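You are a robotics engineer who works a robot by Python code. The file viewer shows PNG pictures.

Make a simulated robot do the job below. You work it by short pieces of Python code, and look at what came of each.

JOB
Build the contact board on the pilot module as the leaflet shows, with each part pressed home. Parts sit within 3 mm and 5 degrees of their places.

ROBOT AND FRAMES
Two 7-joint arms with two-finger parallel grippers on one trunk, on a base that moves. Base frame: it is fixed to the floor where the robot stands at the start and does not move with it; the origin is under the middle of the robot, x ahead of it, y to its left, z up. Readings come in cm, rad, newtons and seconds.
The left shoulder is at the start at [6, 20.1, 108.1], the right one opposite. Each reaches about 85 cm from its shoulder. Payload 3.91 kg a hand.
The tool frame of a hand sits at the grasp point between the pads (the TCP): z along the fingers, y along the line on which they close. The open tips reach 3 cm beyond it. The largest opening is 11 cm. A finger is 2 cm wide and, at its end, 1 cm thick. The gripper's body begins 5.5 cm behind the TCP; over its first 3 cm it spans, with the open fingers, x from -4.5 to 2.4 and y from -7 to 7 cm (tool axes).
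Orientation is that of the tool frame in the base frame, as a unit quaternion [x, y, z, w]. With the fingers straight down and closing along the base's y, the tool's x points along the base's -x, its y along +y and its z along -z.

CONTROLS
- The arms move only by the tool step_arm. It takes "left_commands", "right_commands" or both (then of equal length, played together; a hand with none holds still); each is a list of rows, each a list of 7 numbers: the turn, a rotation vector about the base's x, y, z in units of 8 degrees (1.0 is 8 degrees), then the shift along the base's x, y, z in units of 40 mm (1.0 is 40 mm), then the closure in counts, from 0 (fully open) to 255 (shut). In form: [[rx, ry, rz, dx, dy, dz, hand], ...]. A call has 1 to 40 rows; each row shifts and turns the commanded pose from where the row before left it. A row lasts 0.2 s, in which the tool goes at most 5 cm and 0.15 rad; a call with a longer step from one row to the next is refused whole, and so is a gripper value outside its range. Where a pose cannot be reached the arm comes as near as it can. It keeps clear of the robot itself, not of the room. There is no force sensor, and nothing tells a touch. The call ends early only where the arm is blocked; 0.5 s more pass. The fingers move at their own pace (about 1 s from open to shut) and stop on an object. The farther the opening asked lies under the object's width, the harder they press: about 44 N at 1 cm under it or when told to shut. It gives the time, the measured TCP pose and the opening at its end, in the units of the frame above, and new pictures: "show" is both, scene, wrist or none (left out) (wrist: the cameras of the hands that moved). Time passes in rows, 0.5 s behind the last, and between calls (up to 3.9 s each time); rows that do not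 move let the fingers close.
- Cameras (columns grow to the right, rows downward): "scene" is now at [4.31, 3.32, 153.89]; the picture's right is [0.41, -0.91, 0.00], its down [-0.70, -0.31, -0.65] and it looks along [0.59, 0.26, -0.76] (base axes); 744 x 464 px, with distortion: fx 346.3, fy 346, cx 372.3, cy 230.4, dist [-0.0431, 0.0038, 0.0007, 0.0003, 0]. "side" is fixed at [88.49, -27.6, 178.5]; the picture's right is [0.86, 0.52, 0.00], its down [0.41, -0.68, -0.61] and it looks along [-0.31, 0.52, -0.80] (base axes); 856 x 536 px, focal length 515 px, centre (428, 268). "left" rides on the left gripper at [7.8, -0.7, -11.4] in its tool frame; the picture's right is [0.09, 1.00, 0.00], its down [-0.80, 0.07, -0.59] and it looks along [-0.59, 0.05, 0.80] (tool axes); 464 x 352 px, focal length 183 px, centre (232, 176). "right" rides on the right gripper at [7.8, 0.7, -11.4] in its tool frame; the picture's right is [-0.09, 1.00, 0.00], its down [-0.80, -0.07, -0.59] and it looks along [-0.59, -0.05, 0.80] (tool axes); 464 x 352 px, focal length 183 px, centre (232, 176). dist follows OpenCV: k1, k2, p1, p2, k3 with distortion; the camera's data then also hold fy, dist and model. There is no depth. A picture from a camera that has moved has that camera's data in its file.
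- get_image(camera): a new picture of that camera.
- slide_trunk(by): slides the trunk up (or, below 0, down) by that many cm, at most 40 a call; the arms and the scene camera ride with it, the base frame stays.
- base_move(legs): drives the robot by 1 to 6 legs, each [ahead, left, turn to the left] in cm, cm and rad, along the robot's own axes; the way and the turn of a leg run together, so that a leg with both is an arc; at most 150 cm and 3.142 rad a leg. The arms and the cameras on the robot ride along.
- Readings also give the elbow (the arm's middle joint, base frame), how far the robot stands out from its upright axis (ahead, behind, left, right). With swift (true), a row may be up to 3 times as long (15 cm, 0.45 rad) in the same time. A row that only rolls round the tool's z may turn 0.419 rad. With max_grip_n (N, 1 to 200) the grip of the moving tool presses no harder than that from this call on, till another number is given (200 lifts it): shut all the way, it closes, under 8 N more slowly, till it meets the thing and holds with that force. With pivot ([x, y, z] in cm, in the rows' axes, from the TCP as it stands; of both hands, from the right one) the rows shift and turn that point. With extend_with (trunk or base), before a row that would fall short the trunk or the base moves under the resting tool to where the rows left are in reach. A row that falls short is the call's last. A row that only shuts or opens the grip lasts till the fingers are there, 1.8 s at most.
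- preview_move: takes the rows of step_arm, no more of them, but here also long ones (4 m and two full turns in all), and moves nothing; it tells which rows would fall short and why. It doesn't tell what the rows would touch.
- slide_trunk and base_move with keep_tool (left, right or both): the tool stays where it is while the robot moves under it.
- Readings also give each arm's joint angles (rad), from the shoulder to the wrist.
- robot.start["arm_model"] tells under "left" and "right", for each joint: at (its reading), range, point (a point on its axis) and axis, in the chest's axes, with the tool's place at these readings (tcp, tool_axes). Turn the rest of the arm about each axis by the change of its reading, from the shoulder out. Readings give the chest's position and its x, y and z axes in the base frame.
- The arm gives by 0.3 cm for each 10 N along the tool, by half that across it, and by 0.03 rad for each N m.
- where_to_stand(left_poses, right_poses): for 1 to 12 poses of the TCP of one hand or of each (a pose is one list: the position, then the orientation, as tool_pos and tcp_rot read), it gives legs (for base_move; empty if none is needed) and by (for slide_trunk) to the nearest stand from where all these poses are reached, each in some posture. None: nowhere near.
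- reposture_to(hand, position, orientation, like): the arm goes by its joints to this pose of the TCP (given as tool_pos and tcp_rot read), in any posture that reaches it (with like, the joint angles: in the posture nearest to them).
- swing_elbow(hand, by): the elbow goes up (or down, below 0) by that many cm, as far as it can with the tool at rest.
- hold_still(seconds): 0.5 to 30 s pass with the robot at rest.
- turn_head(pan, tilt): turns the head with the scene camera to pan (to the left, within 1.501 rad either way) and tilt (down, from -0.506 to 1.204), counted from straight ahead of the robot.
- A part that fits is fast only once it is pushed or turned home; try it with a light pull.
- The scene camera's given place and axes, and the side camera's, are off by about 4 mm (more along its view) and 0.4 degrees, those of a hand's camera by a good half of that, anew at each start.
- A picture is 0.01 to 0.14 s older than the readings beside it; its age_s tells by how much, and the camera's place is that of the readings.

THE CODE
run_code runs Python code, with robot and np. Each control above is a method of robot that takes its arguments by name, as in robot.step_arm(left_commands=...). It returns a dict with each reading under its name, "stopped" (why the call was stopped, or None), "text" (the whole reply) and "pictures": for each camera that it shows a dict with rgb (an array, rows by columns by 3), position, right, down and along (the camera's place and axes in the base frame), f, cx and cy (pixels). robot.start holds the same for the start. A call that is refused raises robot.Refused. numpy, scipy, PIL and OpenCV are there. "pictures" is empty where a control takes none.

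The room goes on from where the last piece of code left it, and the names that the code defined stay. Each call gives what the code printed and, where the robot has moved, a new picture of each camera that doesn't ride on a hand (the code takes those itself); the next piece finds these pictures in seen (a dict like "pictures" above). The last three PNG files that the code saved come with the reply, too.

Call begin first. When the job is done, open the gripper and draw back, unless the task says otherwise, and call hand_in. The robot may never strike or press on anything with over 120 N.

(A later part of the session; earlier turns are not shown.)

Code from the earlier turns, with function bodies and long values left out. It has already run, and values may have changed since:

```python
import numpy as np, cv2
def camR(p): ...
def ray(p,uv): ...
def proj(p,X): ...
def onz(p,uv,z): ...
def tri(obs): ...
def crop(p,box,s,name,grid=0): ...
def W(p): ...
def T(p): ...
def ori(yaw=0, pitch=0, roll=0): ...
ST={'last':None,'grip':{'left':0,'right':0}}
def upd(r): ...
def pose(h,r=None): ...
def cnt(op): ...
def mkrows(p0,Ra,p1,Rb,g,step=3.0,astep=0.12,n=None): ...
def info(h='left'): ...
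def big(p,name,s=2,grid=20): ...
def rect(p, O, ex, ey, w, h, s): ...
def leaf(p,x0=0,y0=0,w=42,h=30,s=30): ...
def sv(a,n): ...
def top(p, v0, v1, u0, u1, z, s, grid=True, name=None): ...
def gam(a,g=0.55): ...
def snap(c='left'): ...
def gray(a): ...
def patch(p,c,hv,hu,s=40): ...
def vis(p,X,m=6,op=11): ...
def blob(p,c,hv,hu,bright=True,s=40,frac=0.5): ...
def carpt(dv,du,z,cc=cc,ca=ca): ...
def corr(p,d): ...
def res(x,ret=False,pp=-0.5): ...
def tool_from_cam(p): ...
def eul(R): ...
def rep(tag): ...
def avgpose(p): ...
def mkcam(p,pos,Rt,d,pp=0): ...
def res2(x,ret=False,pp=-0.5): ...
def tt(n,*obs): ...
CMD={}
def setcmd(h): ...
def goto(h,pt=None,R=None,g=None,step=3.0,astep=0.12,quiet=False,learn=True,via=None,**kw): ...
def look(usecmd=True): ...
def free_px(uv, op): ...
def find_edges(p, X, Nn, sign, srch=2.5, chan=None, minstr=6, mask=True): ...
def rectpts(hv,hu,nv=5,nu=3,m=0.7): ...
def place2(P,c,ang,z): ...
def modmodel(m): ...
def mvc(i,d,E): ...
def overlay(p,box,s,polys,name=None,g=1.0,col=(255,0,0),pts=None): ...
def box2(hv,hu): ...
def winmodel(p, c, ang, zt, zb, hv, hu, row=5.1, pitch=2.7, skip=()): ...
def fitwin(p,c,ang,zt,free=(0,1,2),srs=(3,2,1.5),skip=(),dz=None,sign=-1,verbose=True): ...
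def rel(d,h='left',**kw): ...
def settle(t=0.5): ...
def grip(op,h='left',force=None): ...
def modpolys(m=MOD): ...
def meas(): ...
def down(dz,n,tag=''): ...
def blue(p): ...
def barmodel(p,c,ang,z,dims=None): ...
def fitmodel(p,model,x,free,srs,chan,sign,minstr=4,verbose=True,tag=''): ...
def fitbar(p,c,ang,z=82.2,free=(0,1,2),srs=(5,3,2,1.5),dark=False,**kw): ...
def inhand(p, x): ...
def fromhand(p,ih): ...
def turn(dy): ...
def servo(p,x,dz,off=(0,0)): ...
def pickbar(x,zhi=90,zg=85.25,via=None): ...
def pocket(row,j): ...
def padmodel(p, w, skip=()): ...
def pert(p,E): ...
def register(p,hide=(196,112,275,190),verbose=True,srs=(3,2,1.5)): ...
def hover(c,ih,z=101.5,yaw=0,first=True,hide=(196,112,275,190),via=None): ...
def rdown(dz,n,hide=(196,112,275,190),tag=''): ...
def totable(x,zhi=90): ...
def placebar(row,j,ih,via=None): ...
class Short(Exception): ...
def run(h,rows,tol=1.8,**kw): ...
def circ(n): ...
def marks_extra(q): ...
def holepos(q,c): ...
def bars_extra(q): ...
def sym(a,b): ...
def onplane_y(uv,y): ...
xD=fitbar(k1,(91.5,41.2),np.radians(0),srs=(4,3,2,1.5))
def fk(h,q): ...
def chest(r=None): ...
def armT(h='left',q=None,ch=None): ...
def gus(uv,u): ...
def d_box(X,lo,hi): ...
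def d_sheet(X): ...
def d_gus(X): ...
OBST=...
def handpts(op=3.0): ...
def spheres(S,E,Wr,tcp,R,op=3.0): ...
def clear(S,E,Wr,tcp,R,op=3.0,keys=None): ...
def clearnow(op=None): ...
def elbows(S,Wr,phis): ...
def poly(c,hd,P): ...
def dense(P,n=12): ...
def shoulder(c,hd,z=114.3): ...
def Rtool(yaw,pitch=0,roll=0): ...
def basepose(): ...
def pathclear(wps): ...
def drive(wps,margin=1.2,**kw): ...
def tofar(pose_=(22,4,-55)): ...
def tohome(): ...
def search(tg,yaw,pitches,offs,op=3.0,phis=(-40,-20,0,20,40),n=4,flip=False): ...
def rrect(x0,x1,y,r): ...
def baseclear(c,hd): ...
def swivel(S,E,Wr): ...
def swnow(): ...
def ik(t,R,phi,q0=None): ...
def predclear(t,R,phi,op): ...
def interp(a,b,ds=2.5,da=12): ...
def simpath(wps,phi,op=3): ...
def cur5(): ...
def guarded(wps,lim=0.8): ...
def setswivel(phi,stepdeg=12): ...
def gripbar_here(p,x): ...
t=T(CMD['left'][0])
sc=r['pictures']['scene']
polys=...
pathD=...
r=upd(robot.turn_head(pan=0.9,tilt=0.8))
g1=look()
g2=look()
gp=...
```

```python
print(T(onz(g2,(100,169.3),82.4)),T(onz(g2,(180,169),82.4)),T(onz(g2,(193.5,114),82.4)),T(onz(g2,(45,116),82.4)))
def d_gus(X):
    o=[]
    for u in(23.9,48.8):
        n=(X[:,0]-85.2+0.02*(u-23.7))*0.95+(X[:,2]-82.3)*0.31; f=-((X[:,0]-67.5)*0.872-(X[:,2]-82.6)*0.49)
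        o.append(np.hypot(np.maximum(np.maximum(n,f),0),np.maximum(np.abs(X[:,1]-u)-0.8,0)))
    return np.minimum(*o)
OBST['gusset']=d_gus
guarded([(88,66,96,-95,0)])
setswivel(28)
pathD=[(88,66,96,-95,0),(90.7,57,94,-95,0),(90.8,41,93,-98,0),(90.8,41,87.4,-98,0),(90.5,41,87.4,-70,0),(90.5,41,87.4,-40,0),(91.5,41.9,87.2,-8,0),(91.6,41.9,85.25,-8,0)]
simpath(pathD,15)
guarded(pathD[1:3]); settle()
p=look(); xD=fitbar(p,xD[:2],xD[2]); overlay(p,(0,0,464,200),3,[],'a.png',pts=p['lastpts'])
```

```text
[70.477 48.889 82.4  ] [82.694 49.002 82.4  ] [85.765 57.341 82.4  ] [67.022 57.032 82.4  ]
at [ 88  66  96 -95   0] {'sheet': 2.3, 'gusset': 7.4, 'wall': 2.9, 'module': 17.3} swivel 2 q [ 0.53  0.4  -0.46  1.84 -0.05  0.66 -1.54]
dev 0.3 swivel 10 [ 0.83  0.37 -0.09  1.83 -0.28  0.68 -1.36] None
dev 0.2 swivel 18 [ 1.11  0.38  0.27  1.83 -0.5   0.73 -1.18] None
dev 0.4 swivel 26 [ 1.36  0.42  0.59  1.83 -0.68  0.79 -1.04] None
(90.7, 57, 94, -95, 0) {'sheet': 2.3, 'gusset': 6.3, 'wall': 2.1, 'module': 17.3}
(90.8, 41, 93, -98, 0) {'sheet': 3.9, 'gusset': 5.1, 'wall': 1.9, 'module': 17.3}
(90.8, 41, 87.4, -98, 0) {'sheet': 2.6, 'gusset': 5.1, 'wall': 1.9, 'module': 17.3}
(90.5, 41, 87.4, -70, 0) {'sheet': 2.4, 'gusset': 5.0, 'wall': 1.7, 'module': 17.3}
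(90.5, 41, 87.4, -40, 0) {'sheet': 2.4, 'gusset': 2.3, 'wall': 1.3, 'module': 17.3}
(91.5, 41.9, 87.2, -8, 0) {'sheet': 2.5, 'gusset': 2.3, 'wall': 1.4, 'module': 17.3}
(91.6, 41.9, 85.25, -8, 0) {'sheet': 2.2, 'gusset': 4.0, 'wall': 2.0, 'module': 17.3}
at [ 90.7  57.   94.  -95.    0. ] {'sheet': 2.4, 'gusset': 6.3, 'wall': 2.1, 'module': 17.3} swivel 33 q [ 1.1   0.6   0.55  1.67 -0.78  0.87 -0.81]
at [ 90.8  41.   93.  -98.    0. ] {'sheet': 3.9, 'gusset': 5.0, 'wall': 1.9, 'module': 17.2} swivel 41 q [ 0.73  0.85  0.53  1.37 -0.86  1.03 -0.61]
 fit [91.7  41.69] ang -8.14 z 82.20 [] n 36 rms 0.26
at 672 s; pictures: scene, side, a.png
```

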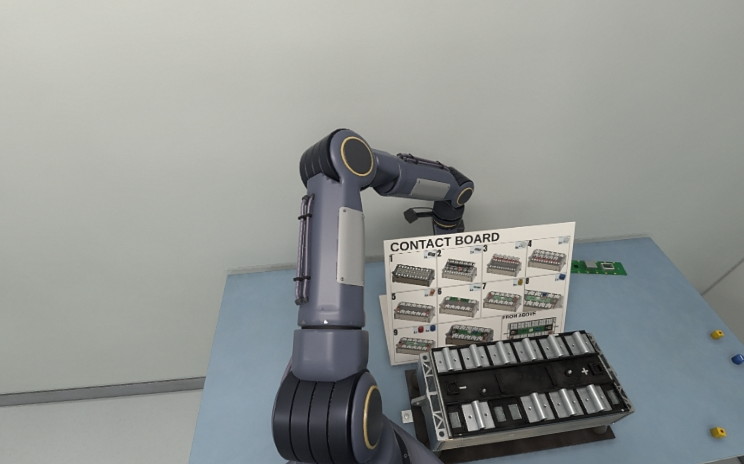

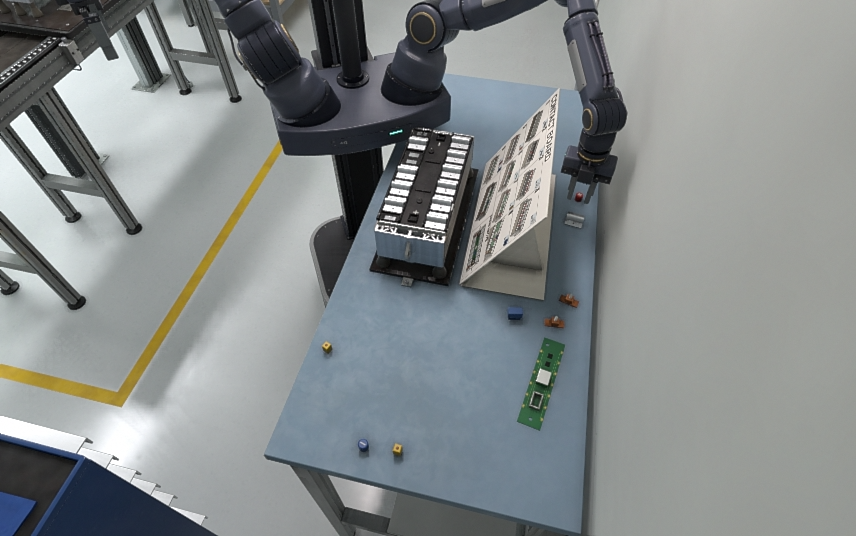

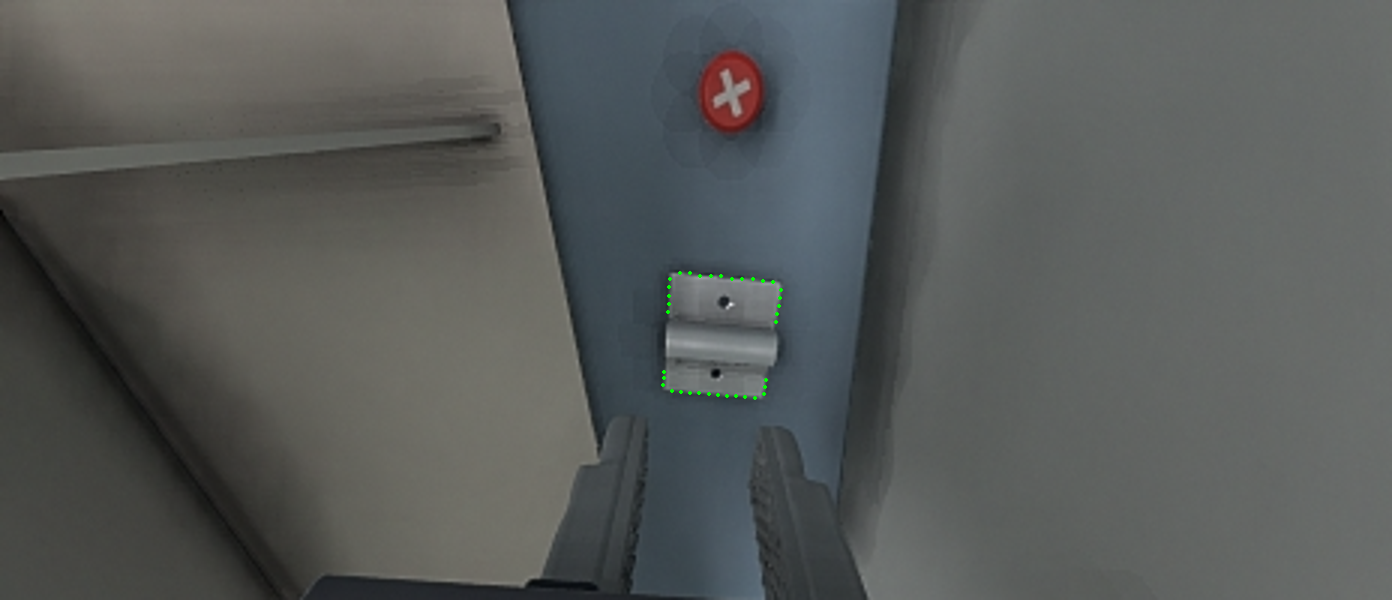

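```python
guarded([(90.8,41,87.4,-98,0),(90.5,41,87.4,-70,0),(90.5,41,87.4,-40,0),(91.6,41.7,87.2,-8.1,0)]); settle()
p=look(); xD=fitbar(p,xD[:2],xD[2]); print(inhand(p,xD),clearnow()); assert p['lastn']>12 and p['lastrms']<0.5
ih=gripbar_here(p,xD)
guarded([(90.4,41,87.4,-40,0),(90.5,41,87.4,-70,0),(90.8,41,88,-90,0),(90.8,41,93,-90,0),(90.7,57,94,-90,0),(89,68,96,-90,0)])
```

```text
at [ 90.8  41.   87.4 -98.    0. ] {'sheet': 2.8, 'gusset': 5.0, 'wall': 1.9, 'module': 17.2} swivel 40 q [ 0.72  0.95  0.47  1.36 -0.91  0.93 -0.59]
at [ 90.5  41.   87.4 -70.    0. ] {'sheet': 2.8, 'gusset': 5.2, 'wall': 1.6, 'module': 17.2} swivel 36 q [ 0.68  0.94  0.4   1.35 -0.84  0.92 -0.12]
at [ 90.5  41.   87.4 -40.    0. ] {'sheet': 2.8, 'gusset': 2.5, 'wall': 1.2, 'module': 17.2} swivel 31 q [ 0.62  0.92  0.29  1.35 -0.74  0.87  0.34]
at [91.6 41.7 87.2 -8.1  0. ] {'sheet': 2.7, 'gusset': 2.5, 'wall': 1.3, 'module': 17.2} swivel 27 q [ 0.58  0.92  0.2   1.32 -0.64  0.84  0.82]
 fit [91.78 41.71] ang -7.96 z 82.20 [] n 18 rms 0.19
[0.15  0.106 4.999 0.05 ] {'sheet': 2.8, 'gusset': 4.7, 'wall': 2.1, 'module': 17.4}
at [91.8 41.8 85.3 -8.   0. ] {'sheet': 2.7, 'gusset': 4.3, 'wall': 1.8, 'module': 17.5} swivel 27 q [ 0.59  0.96  0.18  1.3  -0.65  0.82  0.82]
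pre fit [91.83 41.77] ang -7.84 z 82.20 [] n 15 rms 0.13
[0.043 0.063 3.04  0.217]
opening 1.08
held fit [91.83 41.73] ang -7.43 z 82.20 [] n 15 rms 0.17
in hand [ 0.062 -0.009  3.051  0.613]
at [91.8 41.8 87.5 -8.   0. ] {'sheet': 2.9, 'gusset': 4.5, 'wall': 1.8, 'module': 17.4} swivel 26 q [ 0.58  0.92  0.19  1.32 -0.63  0.85  0.81]
lifted fit [91.78 41.75] ang -7.84 z 84.34 [] n 15 rms 0.22
in hand [ 0.015 -0.02   3.051  0.187]
at [ 90.4  41.   87.4 -40.    0. ] {'sheet': 2.7, 'gusset': 2.3, 'wall': 1.4, 'module': 17.4} swivel 32 q [ 0.63  0.92  0.3   1.36 -0.76  0.87  0.36]
at [ 90.5  41.   87.4 -70.    0. ] {'sheet': 2.7, 'gusset': 2.8, 'wall': 1.3, 'module': 17.4} swivel 36 q [ 0.68  0.94  0.39  1.36 -0.83  0.9  -0.13]
at [ 90.8  41.   88.  -90.    0. ] {'sheet': 3.0, 'gusset': 5.8, 'wall': 2.1, 'module': 17.2} swivel 40 q [ 0.72  0.94  0.47  1.34 -0.89  0.96 -0.46]
at [ 90.8  41.   93.  -90.    0. ] {'sheet': 4.4, 'gusset': 6.2, 'wall': 2.1, 'module': 17.2} swivel 39 q [ 0.71  0.85  0.5   1.35 -0.83  1.04 -0.49]
at [ 90.7  57.   94.  -90.    0. ] {'sheet': 4.3, 'gusset': 5.2, 'wall': 2.0, 'module': 17.2} swivel 32 q [ 1.08  0.59  0.52  1.67 -0.76  0.86 -0.74]
at [ 89  68  96 -90   0] {'sheet': 3.3, 'gusset': 7.6, 'wall': 2.5, 'module': 17.4} swivel 25 q [ 1.41  0.42  0.58  1.8  -0.64  0.79 -1.04]
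at 708 s; pictures: scene, side, a.png
```

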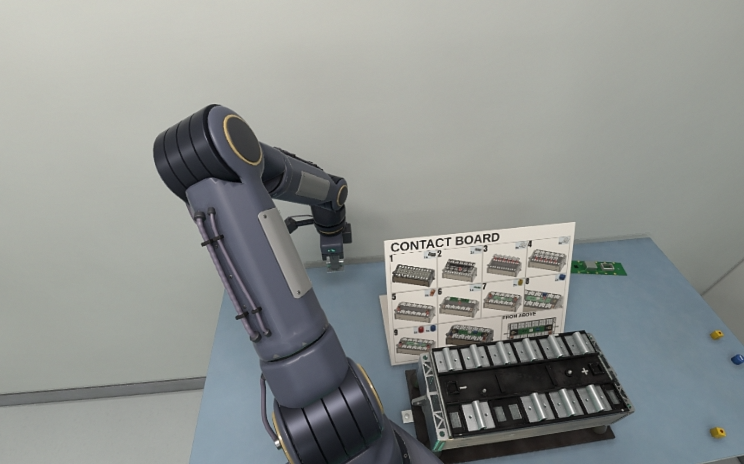

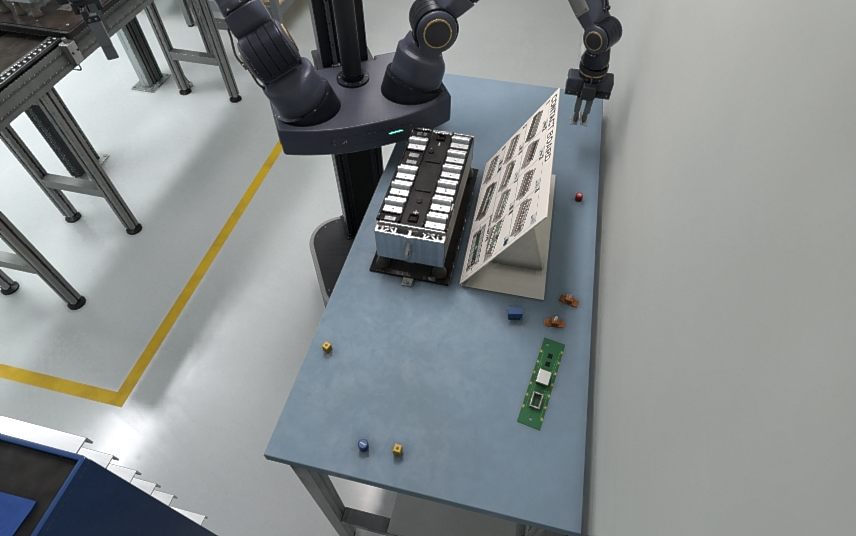

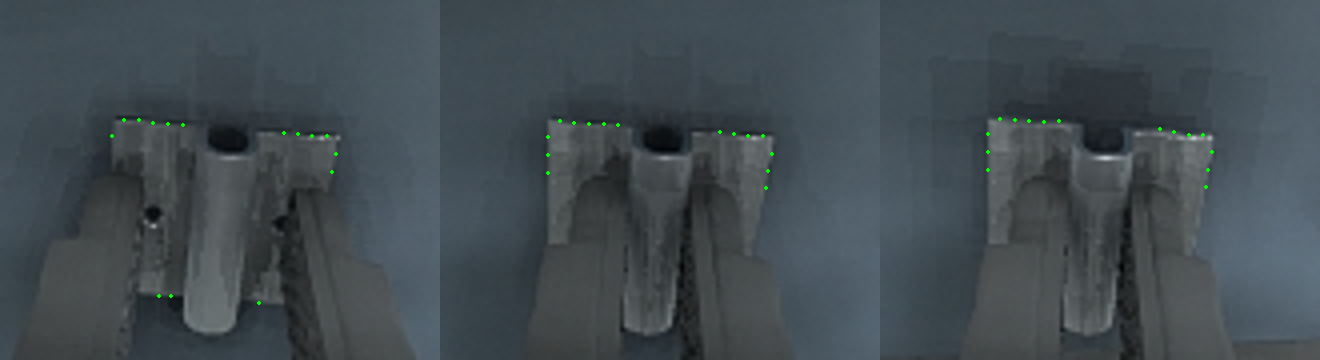

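```python
goto('left',[64.5,43,108],ori(-58,0),via=[([82,72,104],None),([70,64,108],ori(-60,0))]); print(clearnow())
drive([(12,63,-58),(12,63,0),(12,10,0),(15,8,0)])
r=upd(robot.turn_head(pan=0.45,tilt=0.85))
assert 0.9<ST['last']['left_opening']<1.3
c=pocket(-1,3)
placebar(-1,3,ih,via=[([c[0],c[1],104],ori(0,0))])
```

```text
left at [ 64.24  43.06 107.91] err [-0.26  0.06 -0.09] ypr [-58.2  -0.    0.4] op 1.08 q [ 1.87 -0.66  1.68  2.07  0.37  0.96 -0.36] elb [ 44.  59. 146.]
{'sheet': 11.0, 'gusset': 12.9, 'wall': 27.6, 'module': 7.0}
path clearance {'module': 2.3, 'legs': 2.7, 'stretch': 6.0, 'col': 5.8, 'cab': 21.5}
base [14.7  8.3] 0.2 {'module': 15.3, 'legs': 11.7, 'stretch': 25.0, 'col': 32.5, 'cab': 21.8} trunk 114.19
time_s: 724.7
left_tool_pos: [35.7, 53.27, 103.42]
left_tcp_rot: [-0.154, 0.988, 0.001, 0.001]
left_opening: 1.08
left_joint angles: [2.26, -0.796, 1.564, 2.086, 0.66, 0.92, -0.986]
left_elbow: [28.82, 29.48, 142.83]
left hand out of reach, approached as far as the arm can: row 6 (row 6: joint 1 at its end (1 is at the shoulder); short by 2.0 cm and 0.0 rad)
right_tool_pos: [39.43, -30.77, 127.9]
right_tcp_rot: [0.512, 0.859, -0.001, -0.001]
right_opening: 11.01
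right_joint angles: [-0.093, -0.541, -0.56, 1.58, -0.621, 1.819, 0.75]
right_elbow: [10.82, -21.08, 140.88]
left joints allow a turn about the tool's z of: [2.094, -4.014]
trunk travel left (down, up): [-58.6, 0.4]
robot x, y, heading: [11.39, 12.45, 0.317]
stands out: [40.7, 28.7, 36.9, 55.0]
chest position: [11.81, 12.5, 114.2]
chest axes: [[0.9505, 0.3108, -0.0007], [-0.3108, 0.9505, 0.0007], [0.0009, -0.0005, 1.0]]
head pan, tilt: [0.452, 0.848]
Traceback (most recent call last):
  File "code44", line 5, in placebar
    p,d,e=hover(c,ih,via=via)
          ~~~~~^^^^^^^^^^^^^^
  File "code40", line 45, in hover
    goto('left',[tgt[0],tgt[1],z],ori(yaw,0),via=via); settle()
    ~~~~^^^^^^^^^^^^^^^^^^^^^^^^^^^^^^^^^^^^^^^^^^^^^
  File "code22", line 20, in goto
    r=run(h,rows,**kw)
  File "code46", line 13, in run
    print(r['text']); setcmd(h); raise Short('err %.2f'%err)
                                 ^^^^^^^^^^^^^^^^^^^^^^^^^^^
Short: err 1.93
at 725 s; pictures: scene, side
```

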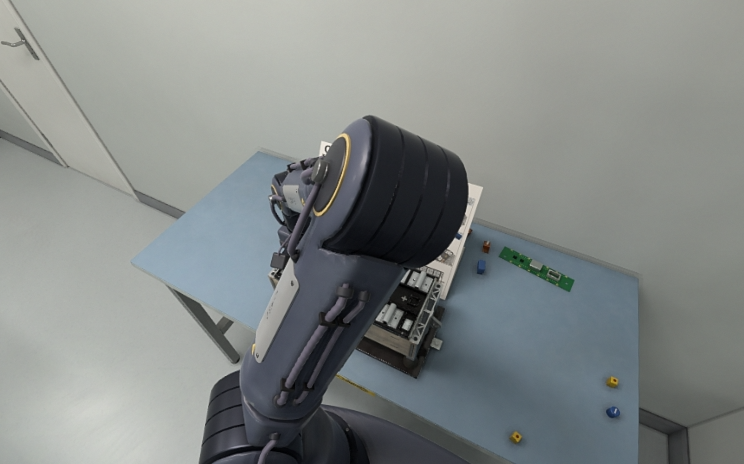

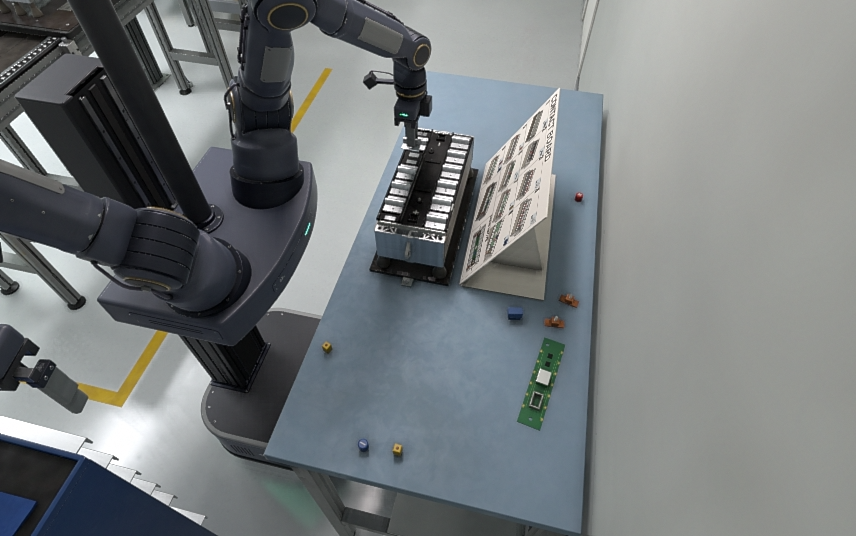

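```python
goto('left',[52,28,116],ori(0,0),via=[([50.3,36,110],None)])
q0=np.array(ST['last']['left_joint angles']); t=T(CMD['left'][0])
q1,e=ik(t,Rtool(0),15,q0=np.array([0.2,0.2,0.2,1.8,-0.5,1.2,0.3])); print(q1,e)
for s_ in np.linspace(0,1,7):
    P,A,tt_,RR=armT('left',q0+s_*(q1-q0)); print(round(s_,2),tt_.round(1),RR[:,2].round(2),P[3].round(0),{k:round(v,1) for k,v in clear(P[1],P[3],P[5],tt_,RR).items()})
```

```text
left at [ 52.21  27.81 116.07] err [ 0.21 -0.19  0.07] ypr [-0.2  0.   0.2] op 1.08 q [ 1.78 -0.93  1.3   1.88  0.59  1.38 -0.6 ] elb [ 27.  11. 142.]
[-1.046  0.169 -0.886  1.881 -0.226  1.22   0.245] 9.521272659185342e-11
0.0 [ 52.   27.9 116.2] [ 0.    0.01 -1.  ] [ 27.  10. 142.] {'sheet': 27.4, 'gusset': 27.9, 'wall': 42.3, 'module': 15.3}
0.17 [ 48.8  28.2 125.8] [ 0.28 -0.06 -0.96] [ 15.  16. 145.] {'sheet': 34.4, 'gusset': 35.1, 'wall': 47.2, 'module': 24.9}
0.33 [ 46.2  30.9 129.3] [ 0.39 -0.22 -0.89] [  9.  25. 146.] {'sheet': 38.0, 'gusset': 39.2, 'wall': 50.5, 'module': 25.3}
0.5 [ 46.7  33.  127.5] [ 0.34 -0.36 -0.87] [  9.  35. 145.] {'sheet': 36.6, 'gusset': 38.3, 'wall': 49.7, 'module': 25.3}
0.67 [ 48.9  32.4 122.8] [ 0.19 -0.4  -0.9 ] [ 14.  40. 145.] {'sheet': 32.7, 'gusset': 34.3, 'wall': 46.3, 'module': 21.3}
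0.83 [ 50.8  30.  118.1] [ 0.03 -0.27 -0.96] [ 20.  40. 146.] {'sheet': 29.1, 'gusset': 30.2, 'wall': 43.5, 'module': 16.7}
1.0 [ 52.1  27.9 116. ] [-0. -0. -1.] [ 24.  35. 147.] {'sheet': 27.3, 'gusset': 27.8, 'wall': 42.2, 'module': 15.1}
at 727 s; pictures: scene, side
```

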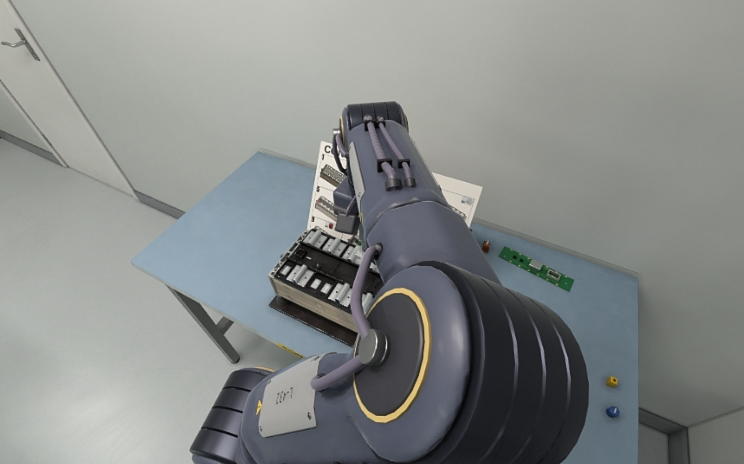

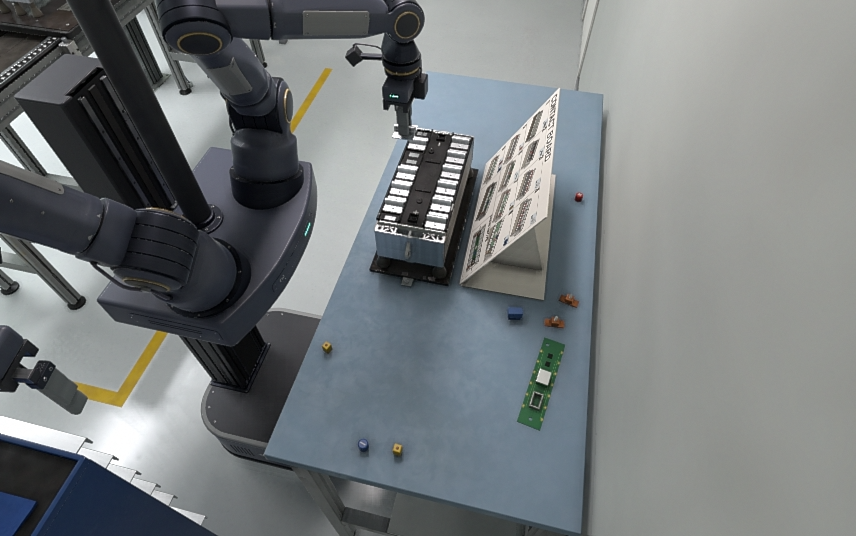

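```python
q1,e=ik(t,Rtool(0),27,q0=np.array([0.2,0.2,0.2,1.8,-0.5,1.2,0.3])); print(q1,e)
for s_ in np.linspace(0,1,5):
    P,A,tt_,RR=armT('left',q0+s_*(q1-q0)); print(round(s_,2),tt_.round(1),RR[:,2].round(2),P[3].round(0))
pbefore=look()
r=upd(robot.reposture_to(hand='left',position=CMD['left'][0].tolist(),orientation=CMD['left'][1].as_quat().tolist(),like=q1.tolist()))
settle(); setcmd('left'); info()
pafter=look()
sv(np.hstack([overlay(q,(180,95,290,185),5,[],None) for q in (pbefore,pafter)]),'a.png')
assert ST['last']['left_joint angles'][1]>0 and 0.9<ST['last']['left_opening']<1.3
placebar(-1,3,ih,via=[([c[0],c[1],106],ori(0,0))])
```

```text
[ 0.101  0.121  0.384  1.881 -0.397  1.274  0.421] 7.510017665165309e-15
0.0 [ 52.   27.9 116.2] [ 0.    0.01 -1.  ] [ 27.  10. 142.]
0.25 [ 48.7  28.5 123.3] [ 0.16 -0.04 -0.99] [ 17.  18. 146.]
0.5 [ 47.5  30.5 124.6] [ 0.18 -0.12 -0.98] [ 13.  29. 147.]
0.75 [ 49.2  30.8 121.4] [ 0.1  -0.13 -0.99] [ 17.  37. 147.]
1.0 [ 52.1  27.9 116. ] [-0. -0. -1.] [ 25.  40. 146.]
left T [ 52.125  28.044 116.05 ] yaw -0.27 pitch -0.02 roll -0.11 open 1.08 q [0.11, 0.119, 0.4, 1.883, -0.398, 1.281, 0.424] elb [ 24.8  40.4 145.8]
left at [ 50.27  39.66 101.51] err [0.05 0.06 0.01] ypr [0.3 0.3 0.2] op 1.08 q [ 0.38  0.24  0.14  2.11 -0.54  0.78  0.14] elb [ 28.  42. 144.]
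register [-0.1   0.07 -0.07] [-0.03 -0.05 -0.02] n 86 rms 0.41 sd [0.02 0.02 0.02] tool [ 50.07  39.68 101.44]
hover corr [ 0.13 -0.08] [0.29 0.36 0.15]
register [-0.11  0.06 -0.1 ] [-0.03 -0.05 -0.02] n 81 rms 0.45 sd [0.02 0.02 0.02] tool [ 50.17  39.66 100.48]
hover corr [ 0.04 -0.06] [-0.22  0.35  0.14]
 cmd z 99.81 tool [50.18 39.48 99.8 ] dz -0.01 ypr [-0.19  0.32  0.12] op 1.08 n 79 rms 0.45
 cmd z 99.51 tool [50.18 39.52 99.54] dz 0.03 ypr [-0.19  0.37  0.13] op 1.08 n 79 rms 0.41
 cmd z 99.21 tool [50.25 39.55 99.26] dz 0.06 ypr [-0.18  0.3   0.19] op 1.08 n 77 rms 0.44
 cmd z 98.76 tool [50.25 39.59 99.26] dz 0.50 ypr [-0.24  0.48  0.33] op 1.08 n 74 rms 0.41
 cmd z 98.31 tool [50.26 39.59 99.25] dz 0.94 ypr [-0.24  0.57  0.38] op 1.08 n 75 rms 0.40
seat err -0.01
opening 2.2
opening 6.03
register [-0.1  -0.02 -0.12] [-0.04 -0.03 -0.06] n 69 rms 0.42 sd [0.02 0.02 0.02] tool [ 50.25  39.47 101.64]
 fit [50.35 39.6 ] ang -0.36 z 96.21 [] n 38 rms 0.27
offset [ 0.081 -0.004]
at 744 s; pictures: scene, side, a.png, b.png
```

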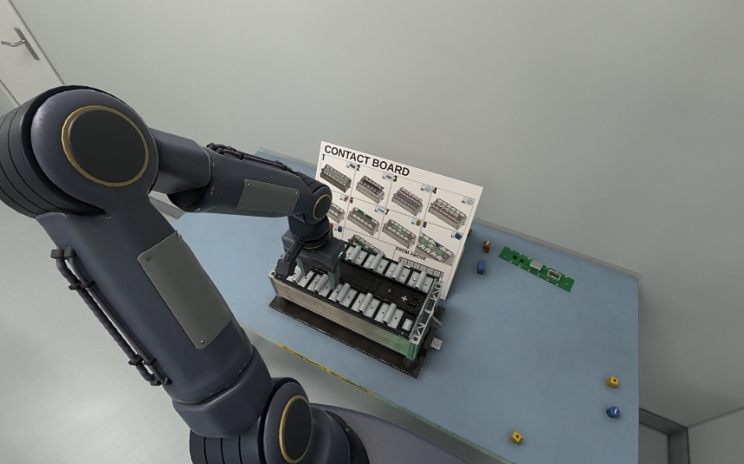

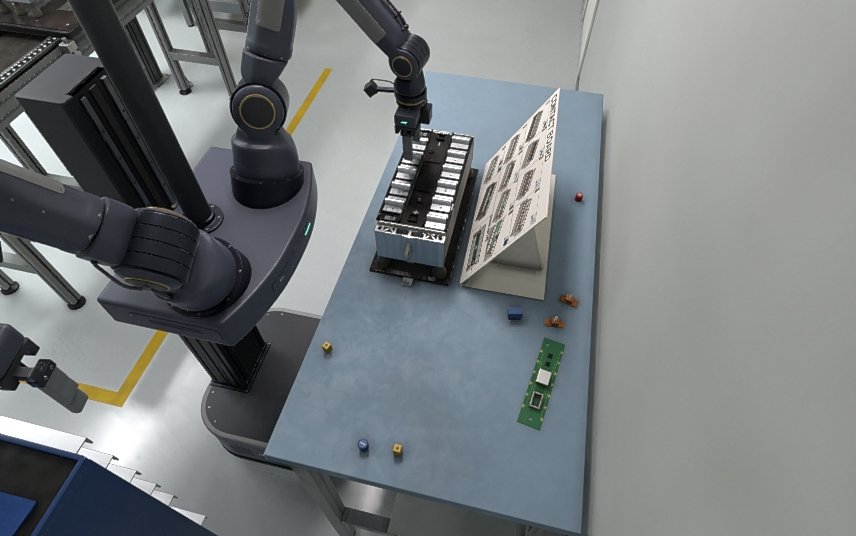

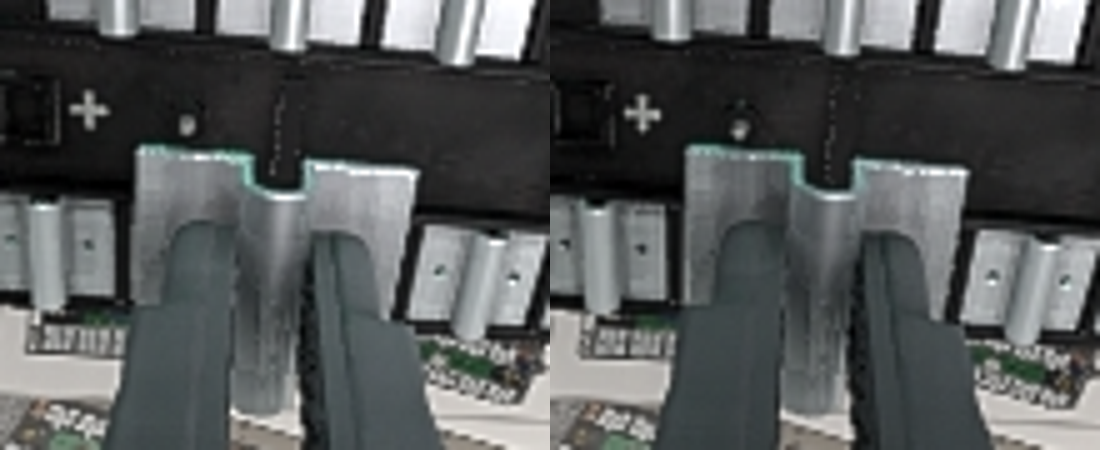

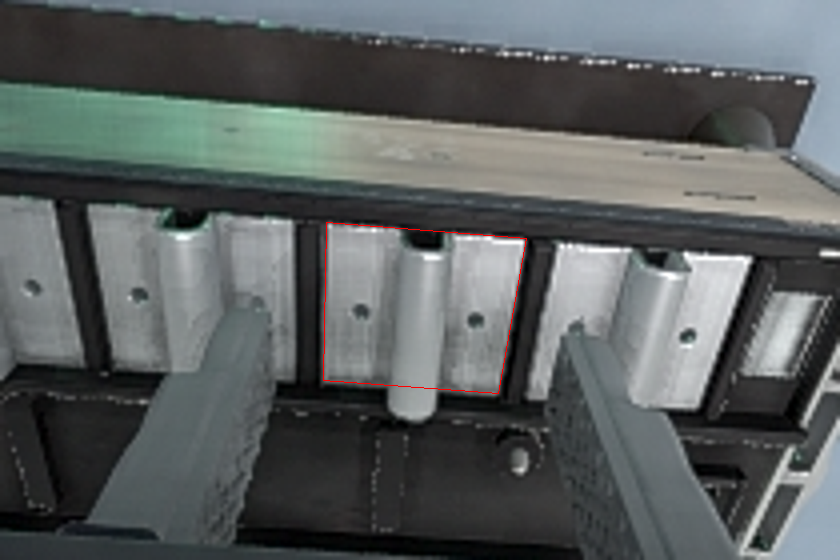

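```python
grip(11)
goto('left',[57.8,49.3,102.5],ori(0,0),quiet=True); settle(); pl=register(look(),None)
goto('left',[57.8,20,102.5],ori(0,0),quiet=True); settle(); pr=register(look(),None)
sv(np.hstack([gam(top(pl,46.5,58,44,53,96.3,75),0.6),gam(top(pr,46.5,58,15.5,24.5,96.3,75),0.6)]),'a.png')
tofar((22,4,-55))
goto('left',[80,-4,102],ori(-30,0),quiet=True)
TV=[]
for w_ in [(89,5,93,0,0),(91,9.5,89.5,0,0),(89,9.5,89.5,-80,0),(90,14,89.5,80,0)]:
    guarded([w_]); settle(); TV.append(look())
sv(np.vstack([np.hstack([top(c,85,96,6,20,82.2,48) for c in TV[i:i+2]]) for i in (0,2)]),'b.png')
sv(np.vstack([np.hstack([cv2.resize(c['rgb'][10:190,120:350],None,fx=3,fy=3,interpolation=cv2.INTER_CUBIC) for c in TV[i:i+2]]) for i in (0,2)]),'c.png')
```

```text
opening 11.0
register [-0.09 -0.01 -0.12] [ 0.06 -0.02 -0.1 ] n 145 rms 0.36 sd [0.01 0.01 0.03] tool [ 57.63  49.23 102.34]
register [ 0.01 -0.07 -0.02] [-0.05 -0.06  0.07] n 137 rms 0.32 sd [0.01 0.01 0.03] tool [ 57.76  19.81 102.46]
path clearance {'module': 4.4, 'legs': 9.4, 'stretch': 12.0, 'col': 12.8, 'cab': 10.2}
base [21.9  3.8] -55.0 {'module': 4.6, 'legs': 9.3, 'stretch': 12.1, 'col': 12.9, 'cab': 10.0} trunk 114.15
at [89  5 93  0  0] {'sheet': 6.4, 'gusset': 12.2, 'wall': 5.4, 'module': 12.1} swivel 7 q [ 0.69  0.61 -0.18  1.52 -0.19  0.77  0.25]
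at [91.   9.5 89.5  0.   0. ] {'sheet': 4.3, 'gusset': 9.2, 'wall': 3.2, 'module': 12.1} swivel 6 q [ 0.82  0.7  -0.16  1.43 -0.15  0.75  0.13]
at [ 89.    9.5  89.5 -80.    0. ] {'sheet': 0.9, 'gusset': 6.2, 'wall': 1.9, 'module': 12.1} swivel 18 q [ 1.04  0.66  0.16  1.52 -0.46  0.74 -1.04]
would be too close [ 89.285  10.789  89.507 -34.271   0.003] {'sheet': 0.19564686387346963, 'gusset': 6.131468645353555, 'wall': 2.756161211473116, 'module': 12.126243673093484} swivel 12.3392637013803
Traceback (most recent call last):
  File "code77", line 10, in <module>
    guarded([w_]); settle(); TV.append(look())
    ~~~~~~~^^^^^^
  File "code63", line 32, in guarded
    if min(c.values())<lim: print('would be too close',x,c,'swivel',swnow()); raise Short('guard')
                                                                              ^^^^^^^^^^^^^^^^^^^^
Short: guard
at 780 s; pictures: scene, side, a.png
```

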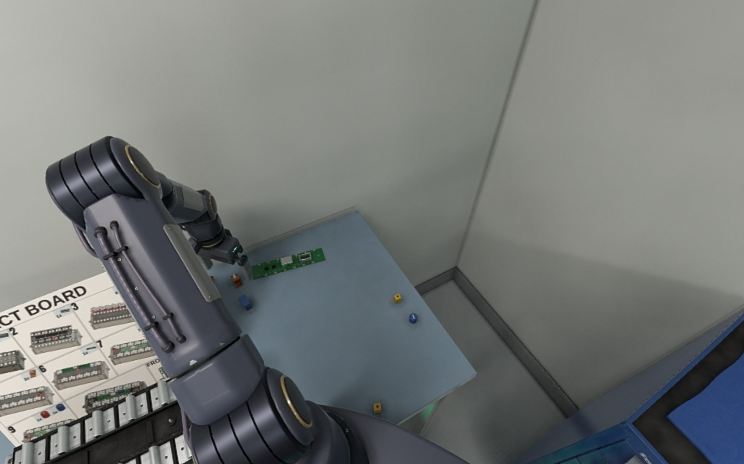

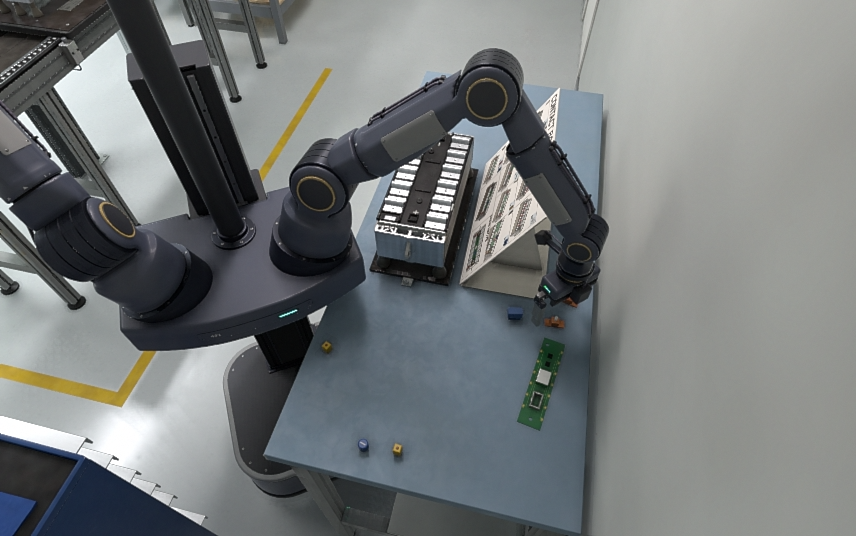

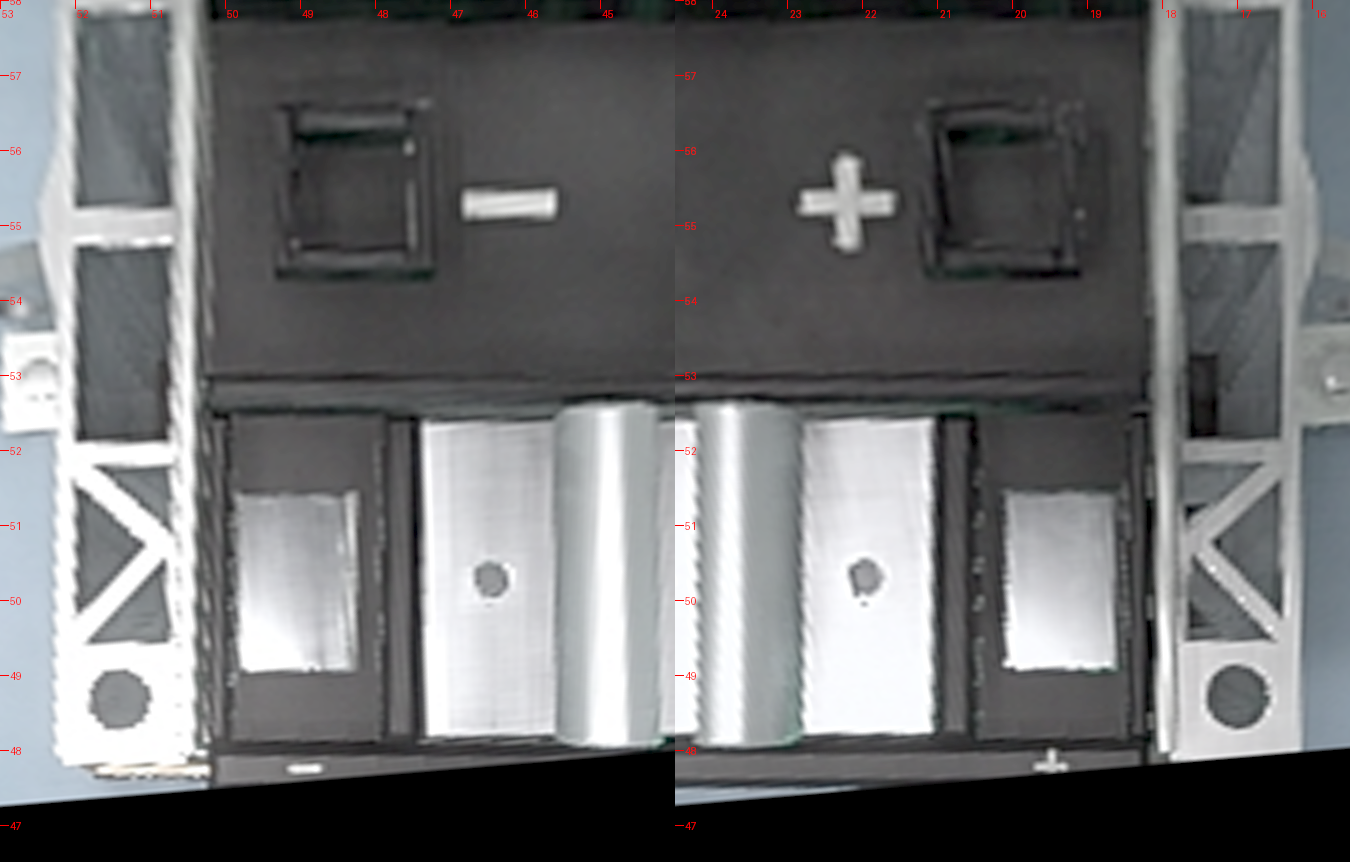

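```python
guarded([(90.5,8,89.5,-45,0),(90.5,7,89.5,0,0),(90.5,6,89.5,50,0),(90.3,10,89.5,80,0)],lim=0.5); settle(); TV.append(look())
sv(np.vstack([np.hstack([top(c,85,96,6,20,82.2,48) for c in TV[i:i+2]]) for i in (0,2)]),'b.png')
sv(np.vstack([np.hstack([cv2.resize(c['rgb'][10:190,120:350],None,fx=3,fy=3,interpolation=cv2.INTER_CUBIC) for c in TV[i:i+2]]) for i in (0,2)]),'c.png')
```

```text
at [ 90.5   8.   89.5 -45.    0. ] {'sheet': 1.5, 'gusset': 6.8, 'wall': 1.4, 'module': 12.1} swivel 13 q [ 0.91  0.69  0.02  1.46 -0.33  0.74 -0.51]
at [90.5  7.  89.5  0.   0. ] {'sheet': 1.9, 'gusset': 9.4, 'wall': 1.8, 'module': 12.1} swivel 7 q [ 0.78  0.7  -0.16  1.45 -0.18  0.74  0.19]
at [90.5  6.  89.5 50.   0. ] {'sheet': 5.8, 'gusset': 10.6, 'wall': 1.2, 'module': 12.1} swivel -1 q [ 0.61  0.73 -0.38  1.45  0.03  0.73  0.94]
at [90.3 10.  89.5 80.   0. ] {'sheet': 4.2, 'gusset': 8.8, 'wall': 1.2, 'module': 12.1} swivel -7 q [ 0.62  0.73 -0.5   1.46  0.18  0.73  1.28]
at 794 s; pictures: scene, side, b.png, c.png
```

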